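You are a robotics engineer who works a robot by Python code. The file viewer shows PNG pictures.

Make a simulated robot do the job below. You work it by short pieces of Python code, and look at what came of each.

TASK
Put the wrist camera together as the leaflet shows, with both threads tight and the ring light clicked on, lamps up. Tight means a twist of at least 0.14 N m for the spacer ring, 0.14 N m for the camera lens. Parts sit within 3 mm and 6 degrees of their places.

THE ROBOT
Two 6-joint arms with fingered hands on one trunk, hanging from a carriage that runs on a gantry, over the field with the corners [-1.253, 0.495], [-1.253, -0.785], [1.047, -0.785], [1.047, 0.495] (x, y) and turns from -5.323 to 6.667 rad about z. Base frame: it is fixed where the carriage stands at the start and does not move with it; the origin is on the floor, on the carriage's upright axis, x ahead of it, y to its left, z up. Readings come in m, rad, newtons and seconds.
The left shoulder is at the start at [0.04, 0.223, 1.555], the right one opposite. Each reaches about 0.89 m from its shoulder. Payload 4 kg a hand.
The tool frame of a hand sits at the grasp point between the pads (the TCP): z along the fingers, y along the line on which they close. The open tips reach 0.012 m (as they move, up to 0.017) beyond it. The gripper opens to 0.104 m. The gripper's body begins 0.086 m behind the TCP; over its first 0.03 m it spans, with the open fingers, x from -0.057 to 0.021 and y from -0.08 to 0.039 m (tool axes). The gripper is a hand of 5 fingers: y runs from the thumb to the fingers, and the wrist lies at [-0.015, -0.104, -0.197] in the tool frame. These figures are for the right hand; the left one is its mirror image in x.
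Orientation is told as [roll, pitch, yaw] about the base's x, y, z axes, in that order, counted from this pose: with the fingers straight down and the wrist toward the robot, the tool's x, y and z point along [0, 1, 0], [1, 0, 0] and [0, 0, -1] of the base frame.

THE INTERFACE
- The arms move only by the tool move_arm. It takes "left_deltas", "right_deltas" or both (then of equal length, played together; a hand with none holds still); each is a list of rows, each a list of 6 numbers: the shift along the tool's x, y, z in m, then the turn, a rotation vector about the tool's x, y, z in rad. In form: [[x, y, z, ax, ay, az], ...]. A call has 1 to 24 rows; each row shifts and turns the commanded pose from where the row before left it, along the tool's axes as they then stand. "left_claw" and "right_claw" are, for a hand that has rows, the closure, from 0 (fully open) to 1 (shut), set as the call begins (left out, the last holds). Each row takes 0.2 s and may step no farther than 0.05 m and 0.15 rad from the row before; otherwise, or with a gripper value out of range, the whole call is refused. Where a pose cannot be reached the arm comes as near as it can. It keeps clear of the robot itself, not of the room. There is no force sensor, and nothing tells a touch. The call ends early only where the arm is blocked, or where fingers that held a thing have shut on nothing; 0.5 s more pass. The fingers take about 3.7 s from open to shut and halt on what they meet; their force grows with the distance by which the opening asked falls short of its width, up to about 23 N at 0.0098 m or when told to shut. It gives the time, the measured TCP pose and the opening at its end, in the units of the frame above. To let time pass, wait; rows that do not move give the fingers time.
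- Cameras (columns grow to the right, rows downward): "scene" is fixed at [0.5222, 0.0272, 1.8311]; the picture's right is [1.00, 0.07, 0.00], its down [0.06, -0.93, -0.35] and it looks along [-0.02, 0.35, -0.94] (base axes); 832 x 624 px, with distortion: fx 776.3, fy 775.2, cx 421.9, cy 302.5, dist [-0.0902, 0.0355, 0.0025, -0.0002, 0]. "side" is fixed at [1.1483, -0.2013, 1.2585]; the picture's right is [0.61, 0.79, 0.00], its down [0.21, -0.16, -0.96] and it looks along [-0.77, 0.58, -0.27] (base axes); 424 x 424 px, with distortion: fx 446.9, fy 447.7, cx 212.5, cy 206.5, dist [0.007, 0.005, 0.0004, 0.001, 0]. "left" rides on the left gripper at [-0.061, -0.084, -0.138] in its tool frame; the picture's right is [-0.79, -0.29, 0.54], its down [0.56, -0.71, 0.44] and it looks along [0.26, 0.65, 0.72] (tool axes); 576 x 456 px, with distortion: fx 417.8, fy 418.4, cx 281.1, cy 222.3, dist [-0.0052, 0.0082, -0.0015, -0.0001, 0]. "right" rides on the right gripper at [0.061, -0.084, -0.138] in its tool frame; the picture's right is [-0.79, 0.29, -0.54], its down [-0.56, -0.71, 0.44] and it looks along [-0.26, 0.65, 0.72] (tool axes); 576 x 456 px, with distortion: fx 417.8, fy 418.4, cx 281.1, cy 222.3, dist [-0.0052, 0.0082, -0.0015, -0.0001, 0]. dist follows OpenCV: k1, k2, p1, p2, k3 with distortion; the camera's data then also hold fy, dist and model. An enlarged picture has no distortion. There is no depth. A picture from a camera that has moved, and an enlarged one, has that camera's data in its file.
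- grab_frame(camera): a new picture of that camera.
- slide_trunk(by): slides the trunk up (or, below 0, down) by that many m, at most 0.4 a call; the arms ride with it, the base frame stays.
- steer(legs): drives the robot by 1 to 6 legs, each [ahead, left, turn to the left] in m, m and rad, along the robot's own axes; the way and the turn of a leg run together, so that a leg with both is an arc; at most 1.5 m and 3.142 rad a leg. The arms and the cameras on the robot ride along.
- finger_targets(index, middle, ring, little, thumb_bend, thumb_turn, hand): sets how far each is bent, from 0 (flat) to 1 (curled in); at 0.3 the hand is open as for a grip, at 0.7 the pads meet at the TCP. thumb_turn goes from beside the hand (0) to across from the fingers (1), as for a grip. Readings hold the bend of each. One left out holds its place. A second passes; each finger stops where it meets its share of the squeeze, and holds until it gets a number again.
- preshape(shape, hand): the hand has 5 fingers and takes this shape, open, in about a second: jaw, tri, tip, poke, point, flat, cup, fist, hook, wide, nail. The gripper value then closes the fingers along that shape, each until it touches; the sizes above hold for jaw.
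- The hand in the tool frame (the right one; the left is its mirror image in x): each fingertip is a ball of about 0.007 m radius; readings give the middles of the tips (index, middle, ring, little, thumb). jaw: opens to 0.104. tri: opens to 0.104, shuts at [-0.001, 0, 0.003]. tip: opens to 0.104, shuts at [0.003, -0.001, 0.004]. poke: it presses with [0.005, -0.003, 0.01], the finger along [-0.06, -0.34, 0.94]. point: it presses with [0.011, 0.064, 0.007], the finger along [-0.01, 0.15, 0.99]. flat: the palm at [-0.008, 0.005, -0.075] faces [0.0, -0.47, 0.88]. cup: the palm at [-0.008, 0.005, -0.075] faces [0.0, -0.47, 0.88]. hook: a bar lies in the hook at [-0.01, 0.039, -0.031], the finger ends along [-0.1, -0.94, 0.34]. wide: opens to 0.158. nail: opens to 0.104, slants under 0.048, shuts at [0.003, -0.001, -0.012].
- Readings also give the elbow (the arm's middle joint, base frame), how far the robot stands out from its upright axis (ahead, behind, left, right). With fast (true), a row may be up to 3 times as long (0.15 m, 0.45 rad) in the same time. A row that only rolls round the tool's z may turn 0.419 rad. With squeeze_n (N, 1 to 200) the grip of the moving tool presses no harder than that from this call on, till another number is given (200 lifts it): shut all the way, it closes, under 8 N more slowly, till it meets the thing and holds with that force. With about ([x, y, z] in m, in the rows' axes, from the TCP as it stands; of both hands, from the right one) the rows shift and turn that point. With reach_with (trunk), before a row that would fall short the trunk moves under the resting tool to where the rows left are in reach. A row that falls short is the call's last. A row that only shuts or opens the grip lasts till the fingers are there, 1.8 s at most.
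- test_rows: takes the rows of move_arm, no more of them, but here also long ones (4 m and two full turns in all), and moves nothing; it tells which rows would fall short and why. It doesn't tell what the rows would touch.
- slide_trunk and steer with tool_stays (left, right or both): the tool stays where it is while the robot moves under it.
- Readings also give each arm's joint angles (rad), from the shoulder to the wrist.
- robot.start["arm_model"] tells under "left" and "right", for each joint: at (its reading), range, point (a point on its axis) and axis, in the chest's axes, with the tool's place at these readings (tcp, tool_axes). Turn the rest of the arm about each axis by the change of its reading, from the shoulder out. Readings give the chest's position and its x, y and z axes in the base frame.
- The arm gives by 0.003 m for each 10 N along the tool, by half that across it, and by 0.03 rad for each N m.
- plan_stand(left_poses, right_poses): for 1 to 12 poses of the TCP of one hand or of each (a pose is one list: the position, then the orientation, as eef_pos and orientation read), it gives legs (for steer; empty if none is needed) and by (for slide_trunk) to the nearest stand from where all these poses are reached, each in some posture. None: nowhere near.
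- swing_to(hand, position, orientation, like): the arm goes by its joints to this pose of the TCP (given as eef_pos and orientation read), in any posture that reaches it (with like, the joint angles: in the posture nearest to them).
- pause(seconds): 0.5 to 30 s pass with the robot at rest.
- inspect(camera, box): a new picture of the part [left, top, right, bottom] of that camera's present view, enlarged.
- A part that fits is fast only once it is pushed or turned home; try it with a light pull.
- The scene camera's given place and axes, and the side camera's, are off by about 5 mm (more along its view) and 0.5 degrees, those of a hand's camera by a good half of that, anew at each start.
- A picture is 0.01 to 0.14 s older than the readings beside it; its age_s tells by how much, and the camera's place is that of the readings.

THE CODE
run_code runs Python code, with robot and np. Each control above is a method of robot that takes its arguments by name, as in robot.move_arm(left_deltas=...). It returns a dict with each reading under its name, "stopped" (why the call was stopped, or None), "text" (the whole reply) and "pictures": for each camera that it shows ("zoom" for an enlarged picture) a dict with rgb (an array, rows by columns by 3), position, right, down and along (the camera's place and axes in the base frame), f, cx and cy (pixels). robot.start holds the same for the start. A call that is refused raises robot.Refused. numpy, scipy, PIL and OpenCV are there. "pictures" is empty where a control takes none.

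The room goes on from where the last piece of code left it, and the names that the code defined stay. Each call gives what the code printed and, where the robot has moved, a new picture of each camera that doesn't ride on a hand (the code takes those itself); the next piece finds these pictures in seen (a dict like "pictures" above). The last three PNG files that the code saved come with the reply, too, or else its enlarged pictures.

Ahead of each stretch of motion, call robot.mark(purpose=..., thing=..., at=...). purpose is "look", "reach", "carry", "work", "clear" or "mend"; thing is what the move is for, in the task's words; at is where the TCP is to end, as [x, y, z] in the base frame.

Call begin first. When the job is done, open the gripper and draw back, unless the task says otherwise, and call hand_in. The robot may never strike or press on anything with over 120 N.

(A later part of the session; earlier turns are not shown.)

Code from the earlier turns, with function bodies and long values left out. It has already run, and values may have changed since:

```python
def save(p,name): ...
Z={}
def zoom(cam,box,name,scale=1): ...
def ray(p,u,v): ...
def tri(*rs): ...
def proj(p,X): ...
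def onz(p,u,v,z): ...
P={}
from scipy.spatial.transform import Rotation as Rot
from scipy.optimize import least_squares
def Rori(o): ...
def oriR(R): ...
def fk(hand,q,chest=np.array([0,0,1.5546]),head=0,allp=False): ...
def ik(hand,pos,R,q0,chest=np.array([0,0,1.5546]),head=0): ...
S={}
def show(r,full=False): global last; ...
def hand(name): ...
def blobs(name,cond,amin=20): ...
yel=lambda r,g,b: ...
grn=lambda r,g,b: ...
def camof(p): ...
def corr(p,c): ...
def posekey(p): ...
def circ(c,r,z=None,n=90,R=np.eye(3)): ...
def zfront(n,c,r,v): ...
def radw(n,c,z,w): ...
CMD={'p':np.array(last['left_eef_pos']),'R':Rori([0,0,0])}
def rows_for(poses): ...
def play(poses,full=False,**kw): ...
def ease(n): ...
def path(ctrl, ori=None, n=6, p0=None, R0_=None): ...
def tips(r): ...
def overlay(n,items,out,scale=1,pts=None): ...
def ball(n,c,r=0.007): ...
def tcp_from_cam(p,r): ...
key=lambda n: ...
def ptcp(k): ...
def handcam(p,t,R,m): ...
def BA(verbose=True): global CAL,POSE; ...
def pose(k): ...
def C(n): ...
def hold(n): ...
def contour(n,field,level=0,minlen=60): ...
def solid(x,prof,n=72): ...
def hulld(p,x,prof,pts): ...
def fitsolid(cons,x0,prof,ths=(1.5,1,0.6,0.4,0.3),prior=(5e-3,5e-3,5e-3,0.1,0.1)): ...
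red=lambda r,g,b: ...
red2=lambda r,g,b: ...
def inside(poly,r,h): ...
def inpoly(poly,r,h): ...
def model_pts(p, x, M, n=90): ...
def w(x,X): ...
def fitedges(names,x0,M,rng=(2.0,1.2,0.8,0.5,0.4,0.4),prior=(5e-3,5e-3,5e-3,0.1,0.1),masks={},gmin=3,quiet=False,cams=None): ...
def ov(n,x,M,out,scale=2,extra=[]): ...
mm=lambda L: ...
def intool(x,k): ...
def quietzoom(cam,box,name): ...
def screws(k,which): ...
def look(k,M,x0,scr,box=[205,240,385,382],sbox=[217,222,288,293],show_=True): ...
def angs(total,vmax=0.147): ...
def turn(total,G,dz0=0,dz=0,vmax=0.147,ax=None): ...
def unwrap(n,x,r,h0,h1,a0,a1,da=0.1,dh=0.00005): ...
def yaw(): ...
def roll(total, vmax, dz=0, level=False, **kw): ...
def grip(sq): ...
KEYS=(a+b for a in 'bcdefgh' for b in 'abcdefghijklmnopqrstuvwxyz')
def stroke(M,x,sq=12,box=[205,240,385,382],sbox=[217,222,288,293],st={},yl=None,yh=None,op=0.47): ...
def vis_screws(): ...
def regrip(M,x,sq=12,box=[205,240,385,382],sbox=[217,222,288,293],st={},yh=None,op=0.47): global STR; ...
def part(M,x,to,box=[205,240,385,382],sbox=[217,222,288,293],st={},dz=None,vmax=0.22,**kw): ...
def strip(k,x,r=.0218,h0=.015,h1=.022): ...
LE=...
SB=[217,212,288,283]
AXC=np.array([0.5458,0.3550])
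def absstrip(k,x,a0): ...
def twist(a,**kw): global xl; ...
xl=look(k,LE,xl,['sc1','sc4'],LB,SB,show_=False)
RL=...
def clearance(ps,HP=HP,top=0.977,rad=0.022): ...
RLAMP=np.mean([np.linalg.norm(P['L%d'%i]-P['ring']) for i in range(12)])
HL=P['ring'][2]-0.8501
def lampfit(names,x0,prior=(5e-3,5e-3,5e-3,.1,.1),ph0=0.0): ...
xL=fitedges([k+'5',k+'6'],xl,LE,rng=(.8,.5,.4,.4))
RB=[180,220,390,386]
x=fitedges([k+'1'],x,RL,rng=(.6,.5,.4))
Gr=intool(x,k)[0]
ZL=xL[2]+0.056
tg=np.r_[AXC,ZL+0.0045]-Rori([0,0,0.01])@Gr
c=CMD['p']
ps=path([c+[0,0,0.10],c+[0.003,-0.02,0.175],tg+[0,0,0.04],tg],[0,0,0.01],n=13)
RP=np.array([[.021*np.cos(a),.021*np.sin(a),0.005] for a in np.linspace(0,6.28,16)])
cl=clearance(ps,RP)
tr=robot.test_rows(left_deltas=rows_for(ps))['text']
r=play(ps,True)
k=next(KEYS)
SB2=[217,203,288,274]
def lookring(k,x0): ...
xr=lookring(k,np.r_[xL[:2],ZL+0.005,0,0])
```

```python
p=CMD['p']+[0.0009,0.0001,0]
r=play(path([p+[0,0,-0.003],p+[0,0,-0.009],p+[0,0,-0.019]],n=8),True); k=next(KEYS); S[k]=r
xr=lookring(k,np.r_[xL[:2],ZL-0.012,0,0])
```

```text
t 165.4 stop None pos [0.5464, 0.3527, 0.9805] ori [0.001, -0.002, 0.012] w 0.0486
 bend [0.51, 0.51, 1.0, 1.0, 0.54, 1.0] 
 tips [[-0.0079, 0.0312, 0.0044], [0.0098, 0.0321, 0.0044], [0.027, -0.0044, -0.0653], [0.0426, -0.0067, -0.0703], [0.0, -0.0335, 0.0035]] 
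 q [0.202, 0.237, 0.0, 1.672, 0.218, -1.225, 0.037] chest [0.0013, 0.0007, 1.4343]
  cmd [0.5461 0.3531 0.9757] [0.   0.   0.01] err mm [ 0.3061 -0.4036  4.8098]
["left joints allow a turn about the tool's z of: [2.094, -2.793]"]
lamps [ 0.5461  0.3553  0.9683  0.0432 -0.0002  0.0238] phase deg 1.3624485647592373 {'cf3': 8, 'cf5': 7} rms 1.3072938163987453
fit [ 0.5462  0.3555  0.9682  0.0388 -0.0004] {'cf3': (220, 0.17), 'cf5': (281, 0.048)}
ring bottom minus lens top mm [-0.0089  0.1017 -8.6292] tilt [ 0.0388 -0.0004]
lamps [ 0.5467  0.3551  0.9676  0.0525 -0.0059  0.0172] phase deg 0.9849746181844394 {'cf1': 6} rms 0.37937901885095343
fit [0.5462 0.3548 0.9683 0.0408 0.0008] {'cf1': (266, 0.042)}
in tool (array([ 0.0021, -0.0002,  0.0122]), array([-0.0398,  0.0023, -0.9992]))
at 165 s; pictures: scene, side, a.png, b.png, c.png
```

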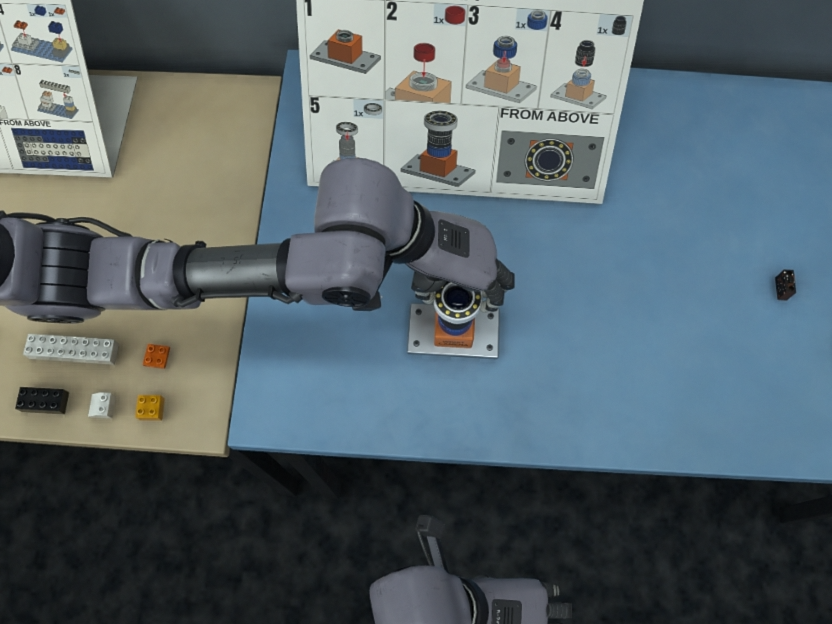

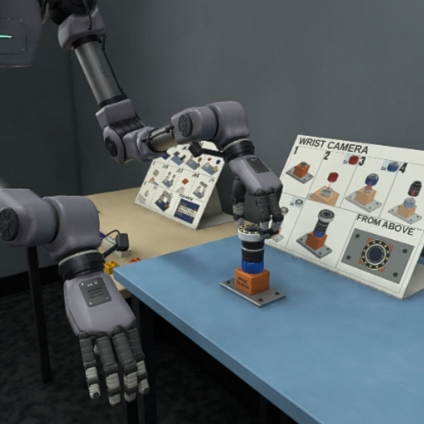

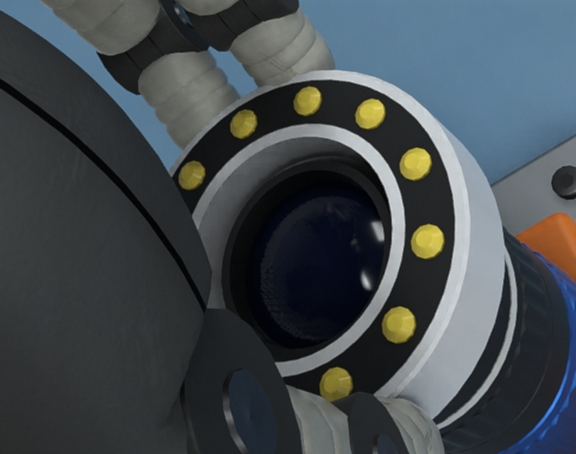

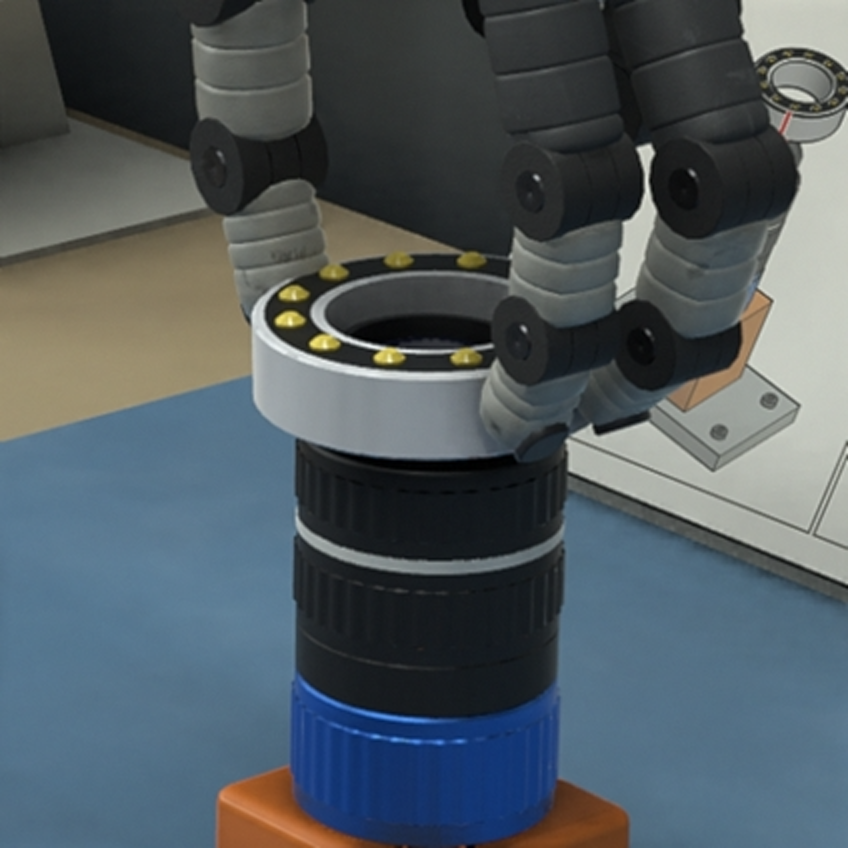

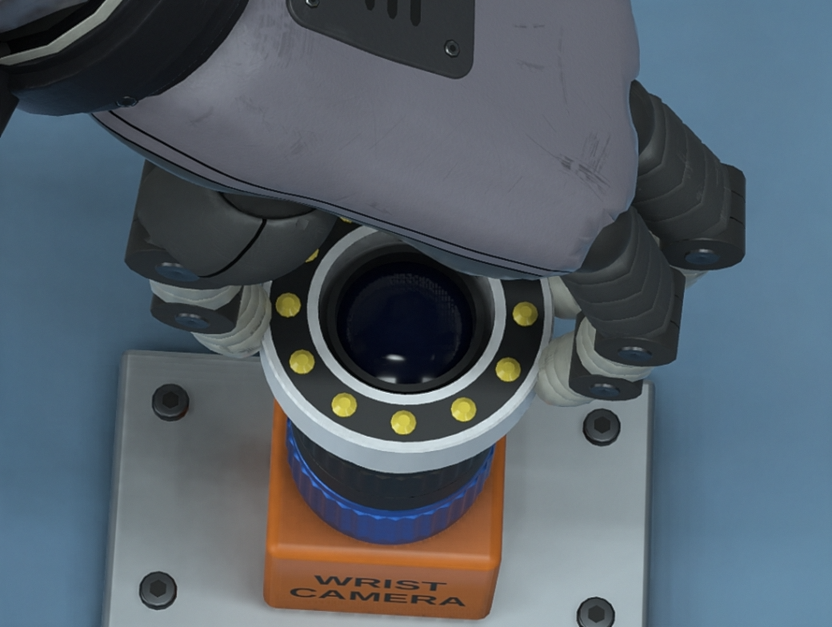

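```python
robot.mark(purpose='work',thing='ring light',at=[0.546,0.353,0.975])
r=play(path([CMD['p']+[0,0,-0.005]],n=5),True,left_claw=1.0,squeeze_n=23); k=next(KEYS); S[k]=r
xr=lookring(k,np.r_[xL[:2],r['left_eef_pos'][2]-0.012,0,0])
```

```text
t 166.6 stop None pos [0.5488, 0.3536, 0.9754] ori [0.004, -0.006, 0.011] w 0.0468
 bend [0.52, 0.51, 1.0, 1.0, 0.57, 1.0] 
 tips [[-0.0079, 0.0312, 0.0044], [0.0107, 0.0317, 0.0025], [0.027, -0.0044, -0.0653], [0.0426, -0.0067, -0.0703], [-0.0009, -0.0329, 0.0028]] 
 q [0.201, 0.234, 0.0, 1.66, 0.215, -1.208, 0.031] chest [0.001, 0.0007, 1.4341]
  cmd [0.5461 0.3531 0.9707] [0.   0.   0.01] err mm [2.7061 0.4964 4.7098]
["left joints allow a turn about the tool's z of: [1.92, -2.618]"]
lamps [ 0.5462  0.3554  0.9642  0.038  -0.      0.0301] phase deg 1.722097135782772 {'cg3': 8, 'cg5': 7} rms 1.2864746353455319
fit [ 0.5464  0.3557  0.9641  0.0351 -0.0019] {'cg3': (240, 0.164), 'cg5': (267, 0.047)}
ring bottom minus lens top mm [  0.1765   0.2662 -12.6843] tilt [ 0.0351 -0.0019]
lamps [ 0.5487  0.3558  0.9629  0.0448 -0.0024  0.0257] phase deg 1.4707774267123965 {'cg1': 7} rms 0.7328780046947623
fit [0.5482 0.3555 0.9637 0.035  0.0022] {'cg1': (274, 0.04)}
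in tool (array([ 0.0019, -0.0006,  0.0117]), array([-0.031 ,  0.0078, -0.9995]))
at 167 s; pictures: scene, side, a.png, b.png, c.png
```

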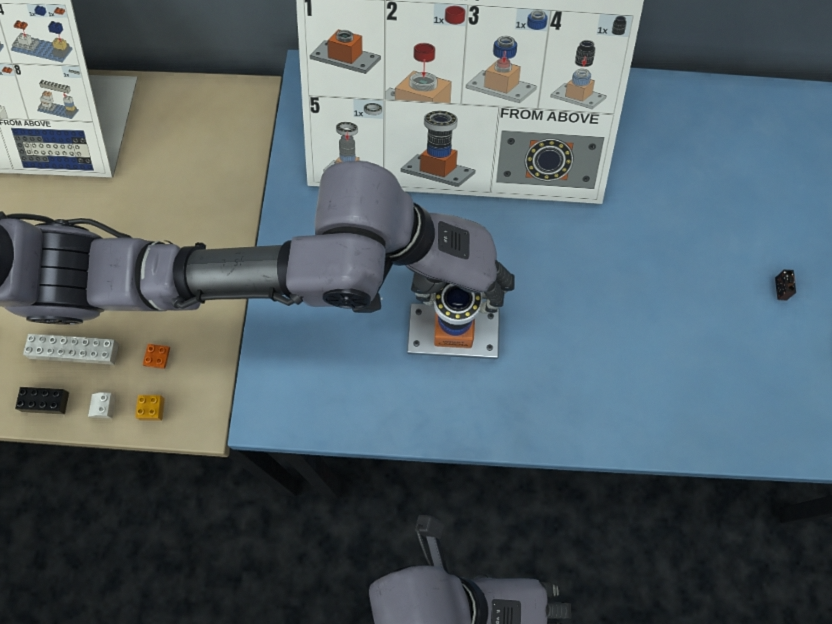

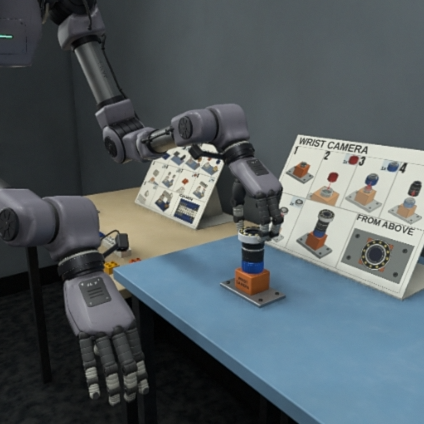

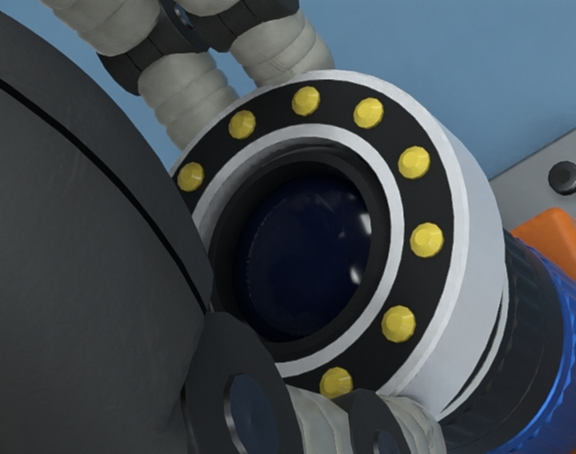

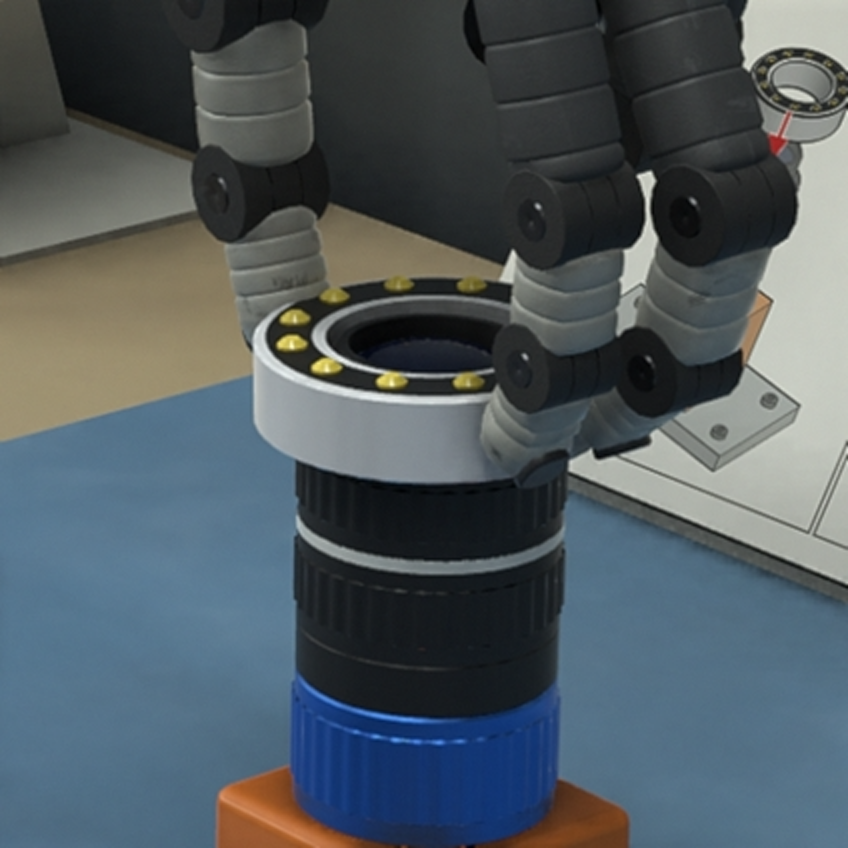

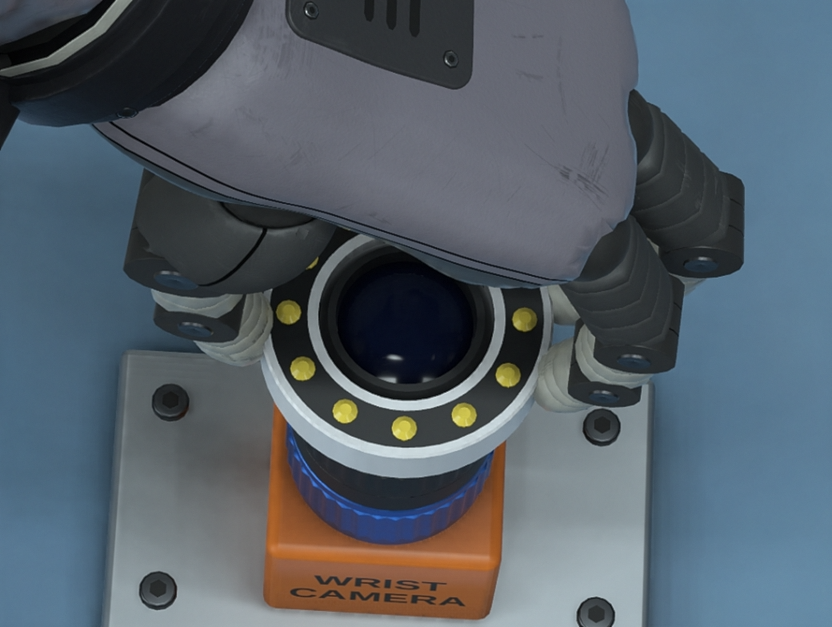

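```python
Gr=np.array([0.0019,-0.0005,0.005]); b0=CMD['p']+CMD['R']@Gr; Rlev=CMD['R'].copy()
Rn=Rot.from_rotvec([-0.02,0,0]).as_matrix()@CMD['R']
r=play(path([b0+[0,0,-0.0042]-Rn@Gr],Rn,n=4),True); k=next(KEYS); S[k]=r
xr=lookring(k,np.r_[xL[:2],ZL-0.014,0,0])
```

```text
t 167.6 stop None pos [0.5482, 0.3543, 0.9749] ori [-0.014, -0.006, 0.012] w 0.0465
 bend [0.52, 0.52, 1.0, 1.0, 0.57, 1.0] 
 tips [[-0.0076, 0.0302, 0.0035], [0.0104, 0.0307, 0.0028], [0.027, -0.0044, -0.0653], [0.0426, -0.0067, -0.0703], [-0.001, -0.0337, 0.003]] 
 q [0.199, 0.244, 0.0, 1.655, 0.241, -1.199, 0.037] chest [0.0006, 0.0001, 1.4343]
  cmd [0.5461 0.3532 0.9665] [-0.02    0.0002  0.01  ] err mm [2.1061 1.0961 8.3729]
["left joints allow a turn about the tool's z of: [1.92, -2.618]"]
lamps [0.5463 0.3553 0.9628 0.0039 0.0038 0.0292] phase deg 1.675164384000435 {'ch3': 8, 'ch5': 7} rms 1.2167785327069442
fit [ 0.5464  0.3556  0.9626 -0.0012  0.0035] {'ch3': (234, 0.169), 'ch5': (290, 0.046)}
ring bottom minus lens top mm [  0.16     0.1475 -14.2275] tilt [-0.0012  0.0035]
lamps [0.5477 0.3562 0.9627 0.0099 0.0011 0.027 ] phase deg 1.5472693469543992 {'ch1': 7} rms 0.7405165499974434
fit [0.5473 0.356  0.9633 0.0023 0.0051] {'ch1': (268, 0.037)}
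in tool (array([ 0.0018, -0.0009,  0.0116]), array([-0.0164,  0.011 , -0.9998]))
at 168 s; pictures: scene, side, a.png, b.png, c.png
```

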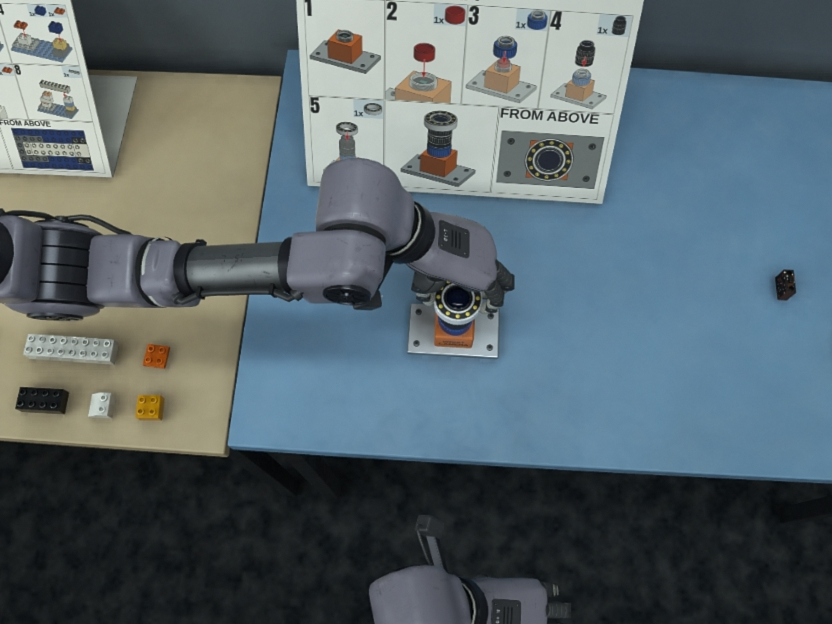

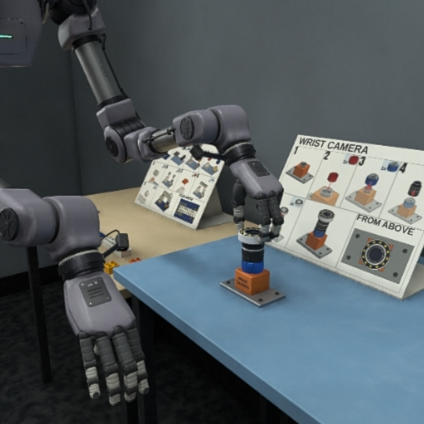

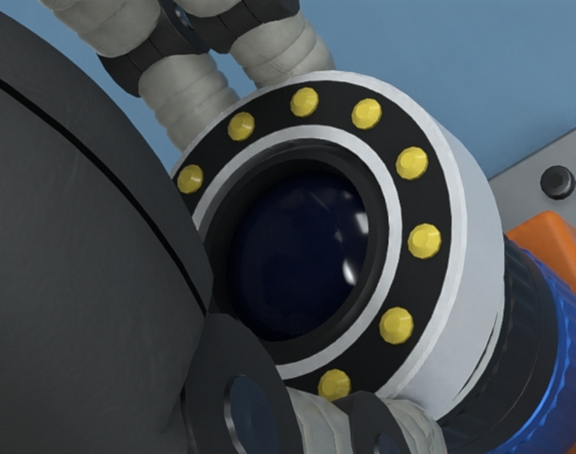

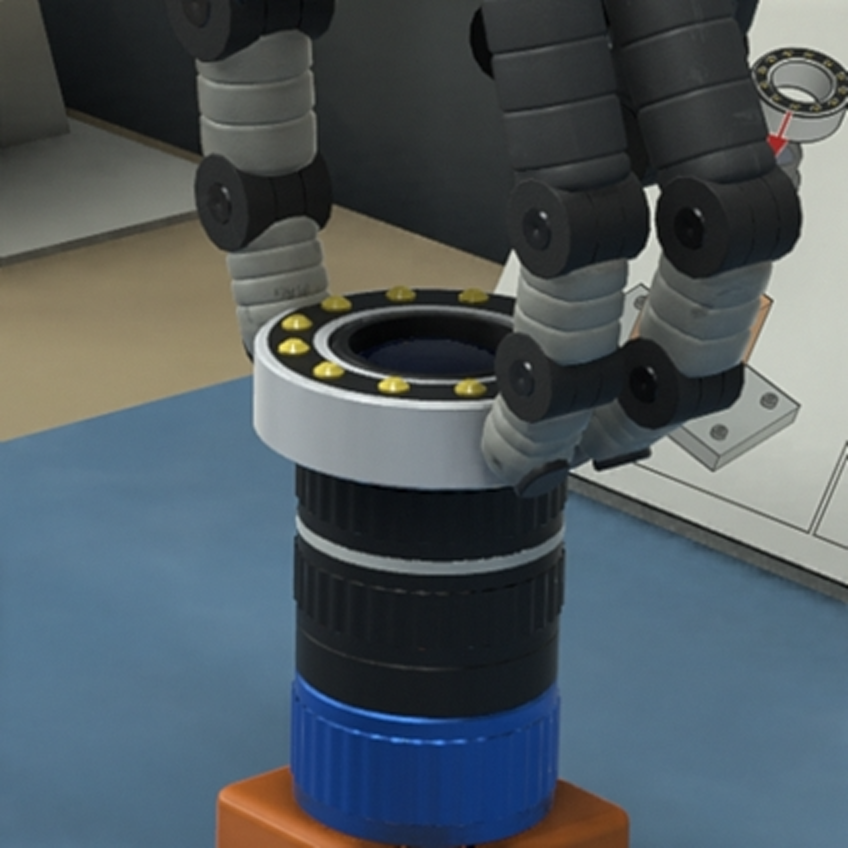

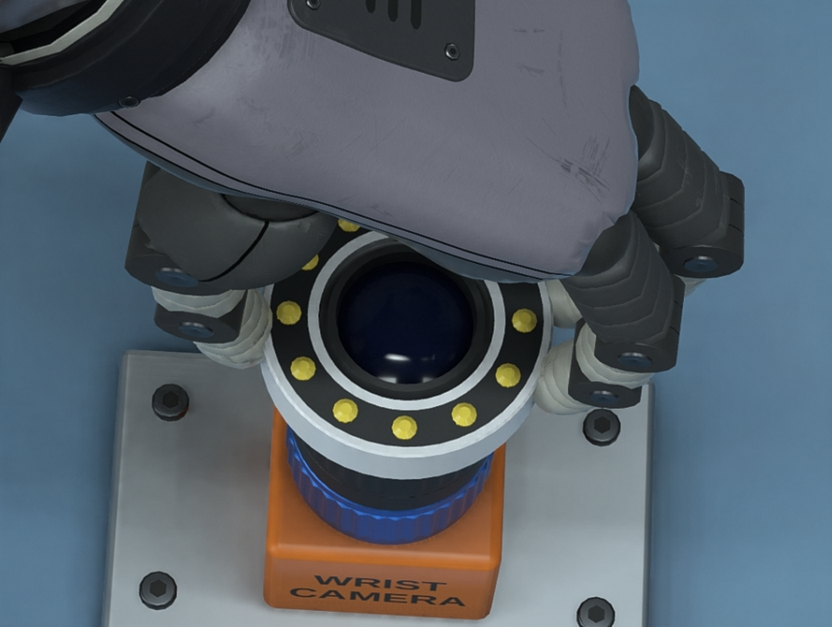

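```python
robot.mark(purpose='work',thing='ring light',at=[0.546,0.353,0.976])
r=play(path([np.r_[CMD['p'][:2]+[0.0004,0],0.9768]],n=5),True); k=next(KEYS); S[k]=r
xr=lookring(k,np.r_[xL[:2],ZL-0.014,0,0])
```

```text
t 168.8 stop None pos [0.547, 0.353, 0.9755] ori [-0.016, -0.004, 0.014] w 0.0457
 bend [0.52, 0.51, 1.0, 1.0, 0.57, 1.0] 
 tips [[-0.0082, 0.0307, 0.0042], [0.0089, 0.0319, 0.0039], [0.027, -0.0044, -0.0653], [0.0426, -0.0067, -0.0703], [0.0003, -0.0325, 0.0018]] 
 q [0.201, 0.244, 0.0, 1.66, 0.239, -1.21, 0.042] chest [0.0004, -0.0002, 1.434]
  cmd [0.5465 0.3532 0.9768] [-0.02    0.0002  0.01  ] err mm [ 0.5061 -0.2039 -1.3   ]
["left joints allow a turn about the tool's z of: [1.92, -2.793]"]
lamps [0.5461 0.3553 0.9628 0.0034 0.004  0.0273] phase deg 1.5663073256162097 {'ci3': 8, 'ci5': 7} rms 1.1907742152237755
fit [ 0.5462  0.3555  0.9626 -0.0026  0.0035] {'ci3': (244, 0.177), 'ci5': (305, 0.051)}
ring bottom minus lens top mm [  0.0221   0.1086 -14.2371] tilt [-0.0026  0.0035]
lamps [0.5469 0.3553 0.9621 0.0098 0.0028 0.0242] phase deg 1.3878208741646811 {'ci1': 7} rms 0.848173747242383
fit [ 0.5466  0.3552  0.9625 -0.0002  0.0028] {'ci1': (272, 0.035)}
in tool (array([ 0.0024, -0.0004,  0.0129]), array([-0.0158,  0.0068, -0.9999]))
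at 169 s; pictures: scene, side, a.png, b.png, c.png
```

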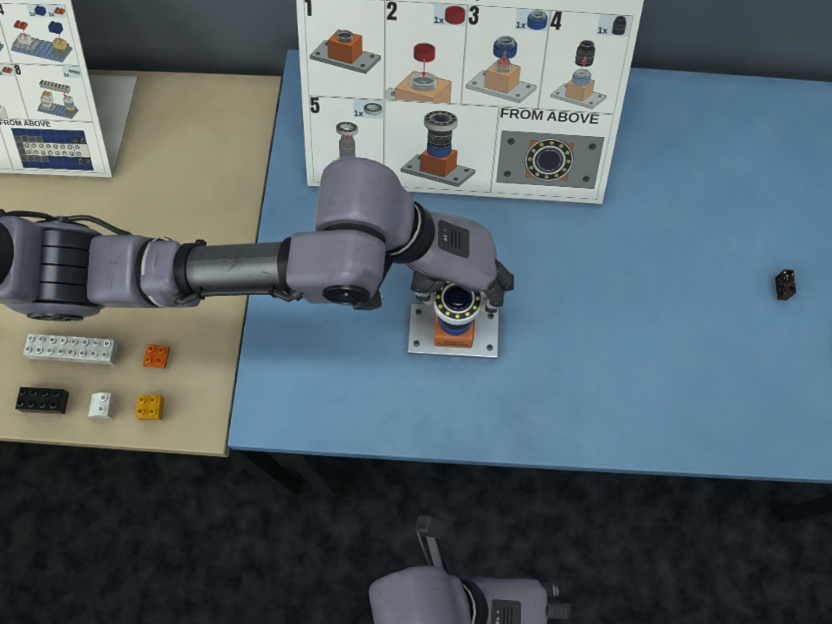

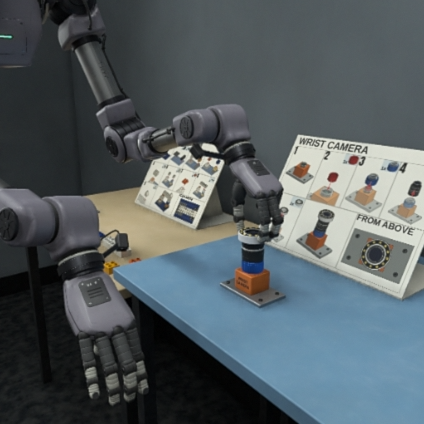

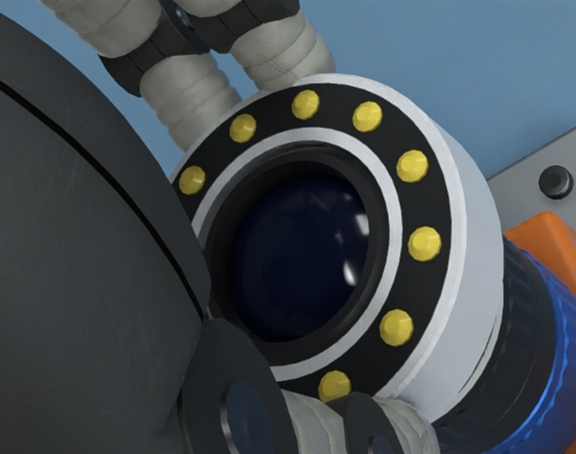

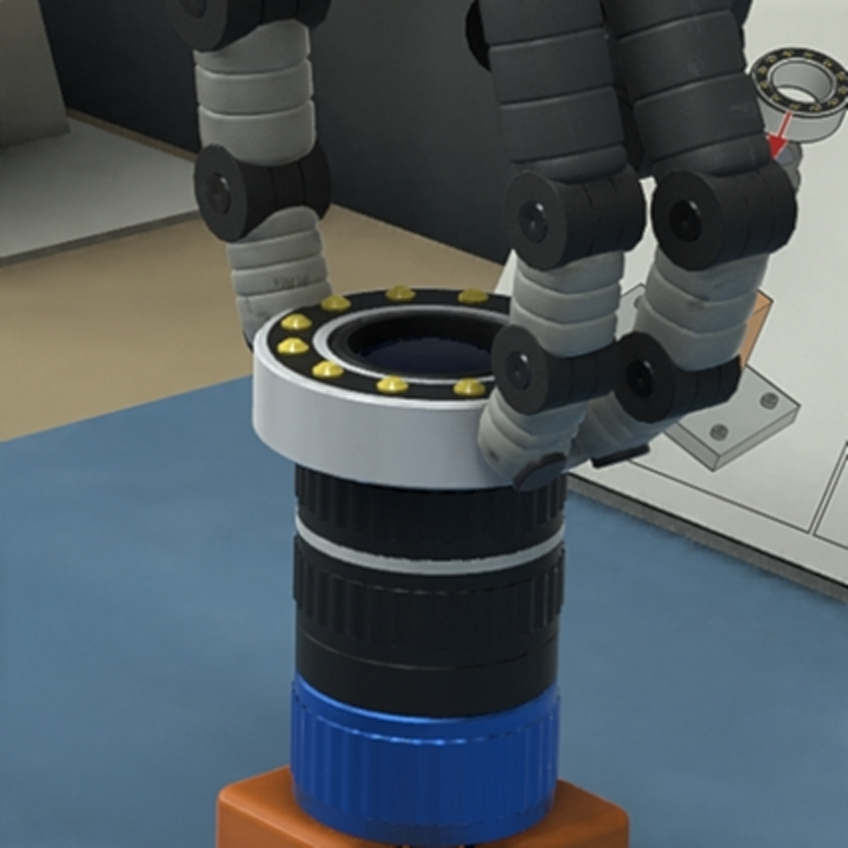

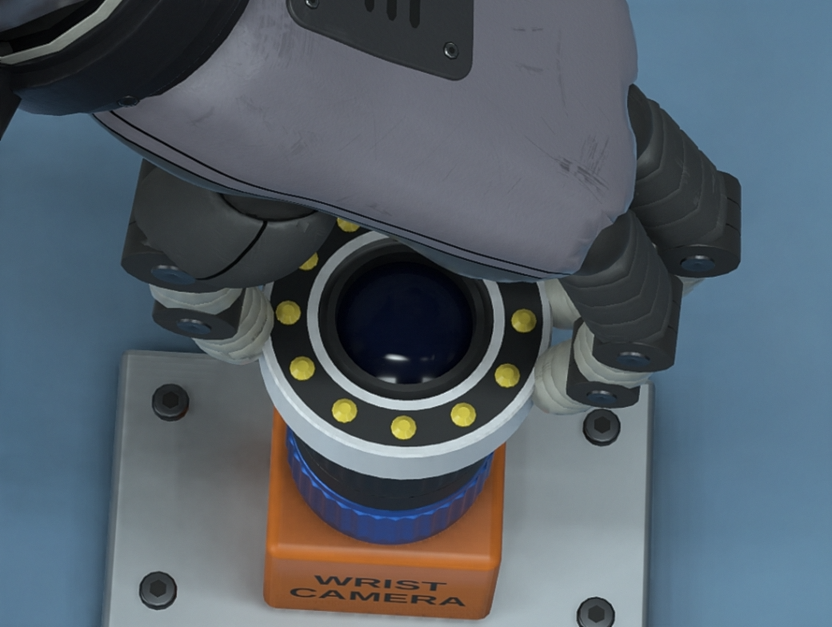

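```python
robot.mark(purpose='clear',thing='ring light',at=[0.43,0.355,1.07])
r=play(hold(1),left_claw=0.28)
c=CMD['p']; ps=path([c+[0,0,0.07],c+[-0.03,0,0.093],[0.43,0.355,1.07]],[0,0,0],n=9)
cl=clearance(ps,top=0.979,rad=0.029); print(cl); tr=robot.test_rows(left_deltas=rows_for(ps))['text']; print(tr); assert 'every row' in tr and cl[:,4].min()>0.006
r=play(ps,True,left_claw=0.0); k=next(KEYS); S[k]=r
zoom('side',[200,210,305,315],k+'3',2); zoom('scene',[390,260,529,364],k+'5')
x=fitedges([k+'3',k+'5'],xr,RL,rng=(.6,.5,.4)); print('ring',(x[:3]-np.r_[xL[:2],ZL])*1000,x[3:])
```

```text
t 170.4 stop None pos [0.5474, 0.353, 0.9768] ori [-0.013, -0.003, 0.011] w 0.0733
  cmd [0.5465 0.3532 0.9768] [-0.02    0.0002  0.01  ] err mm [ 0.9061 -0.2039  0.    ]
["left joints allow a turn about the tool's z of: [1.92, -2.793]"]
[[0.5462 0.3532 0.9886 0.0094 0.0118 0.3272]
 [0.5443 0.3532 1.0059 0.0085 0.0201 0.3355]
 [0.5389 0.3532 1.025  0.0072 0.0348 0.3447]
 [0.5283 0.3533 1.0423 0.0058 0.0503 0.3531]
 [0.5116 0.3535 1.0556 0.0042 0.0635 0.3595]
 [0.4898 0.3539 1.064  0.0028 0.0719 0.3635]
 [0.466  0.3543 1.0682 0.0015 0.0763 0.3655]
 [0.4446 0.3547 1.0697 0.0006 0.0813 0.3661]
 [0.43   0.355  1.07   0.     0.0866 0.3661]]
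every row is in reach
left fingertips at the last pose, as now bent (base frame): [[0.475, 0.345, 1.067], [0.476, 0.365, 1.067], [0.424, 0.381, 1.125], [0.421, 0.397, 1.132], [0.385, 0.356, 1.067]]
t 172.7 stop None pos [0.43, 0.3549, 1.0709] ori [-0.002, -0.005, -0.006] w 0.1039
 bend [0.3, 0.3, 0.95, 0.96, 0.3, 0.98] 
 tips [[-0.0109, 0.0588, 0.0028], [0.0094, 0.0584, 0.0042], [0.0265, -0.0073, -0.0544], [0.0425, -0.0096, -0.0619], [0.0002, -0.0596, 0.0017]] 
 q [-0.119, 0.543, 0.0, 2.26, 0.387, -1.424, 0.335] chest [-0.0002, -0.0007, 1.4354]
  cmd [0.43  0.355 1.07 ] [0. 0. 0.] err mm [ 0.  -0.1  0.9]
["left joints allow a turn about the tool's z of: [1.745, -1.571]"]
cj3 4.04 times; it has an f, cx and cy of its own (424, 424, 3) 1806.2 50.5 -13.8
cj5 5.98 times; it has an f, cx and cy of its own (627, 832, 3) 4638.9 190.5 256.9
fit [ 0.5464  0.3555  0.9628 -0.0051 -0.0021] {'cj3': (330, 0.292), 'cj5': (442, 0.047)}
ring [  0.1254   0.049  -14.0121] [-0.0051 -0.0021]
at 173 s; pictures: scene, side, cj3.png, cj5.png
```

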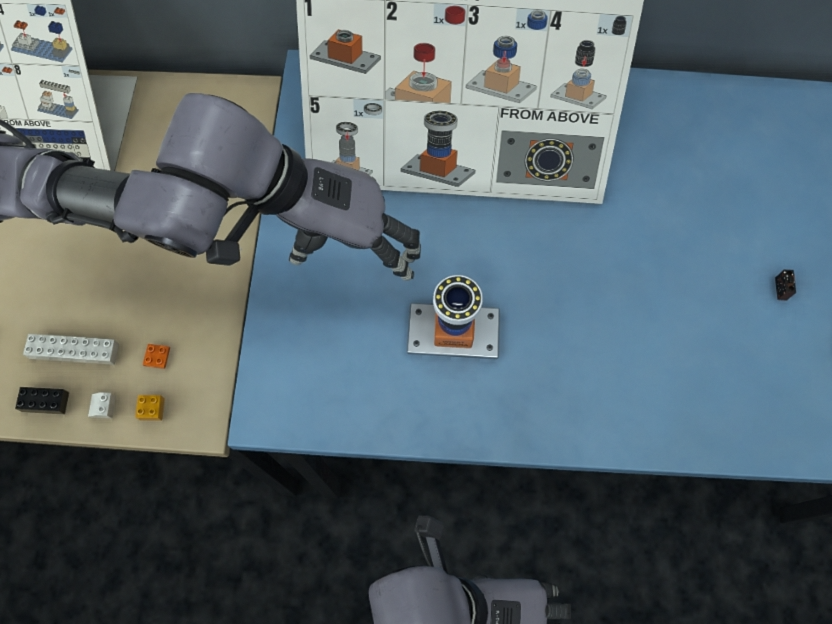

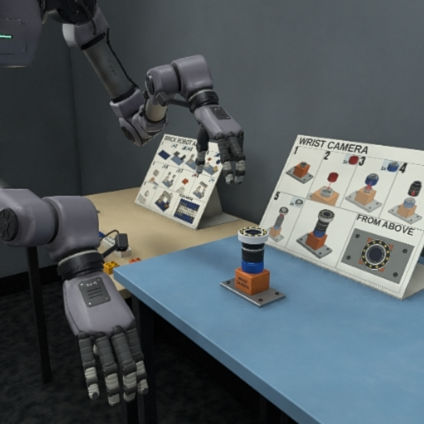

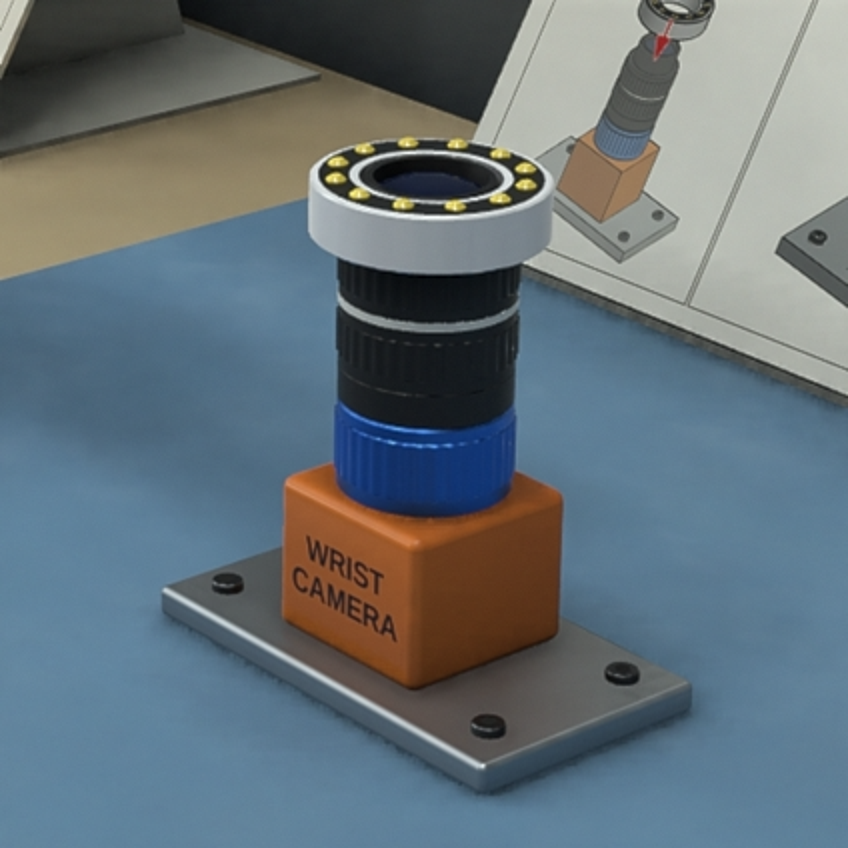

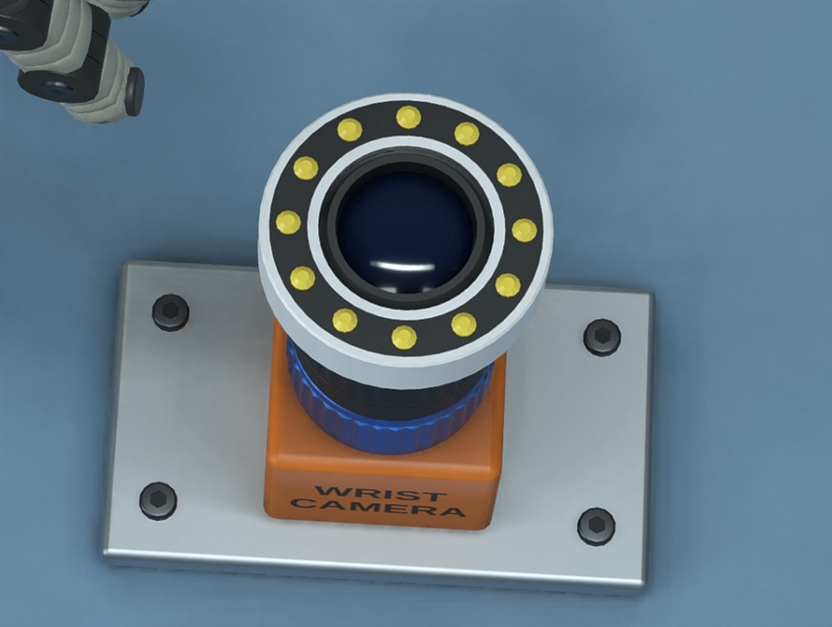

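Request:
hand_in()

```text
Handed in.
```

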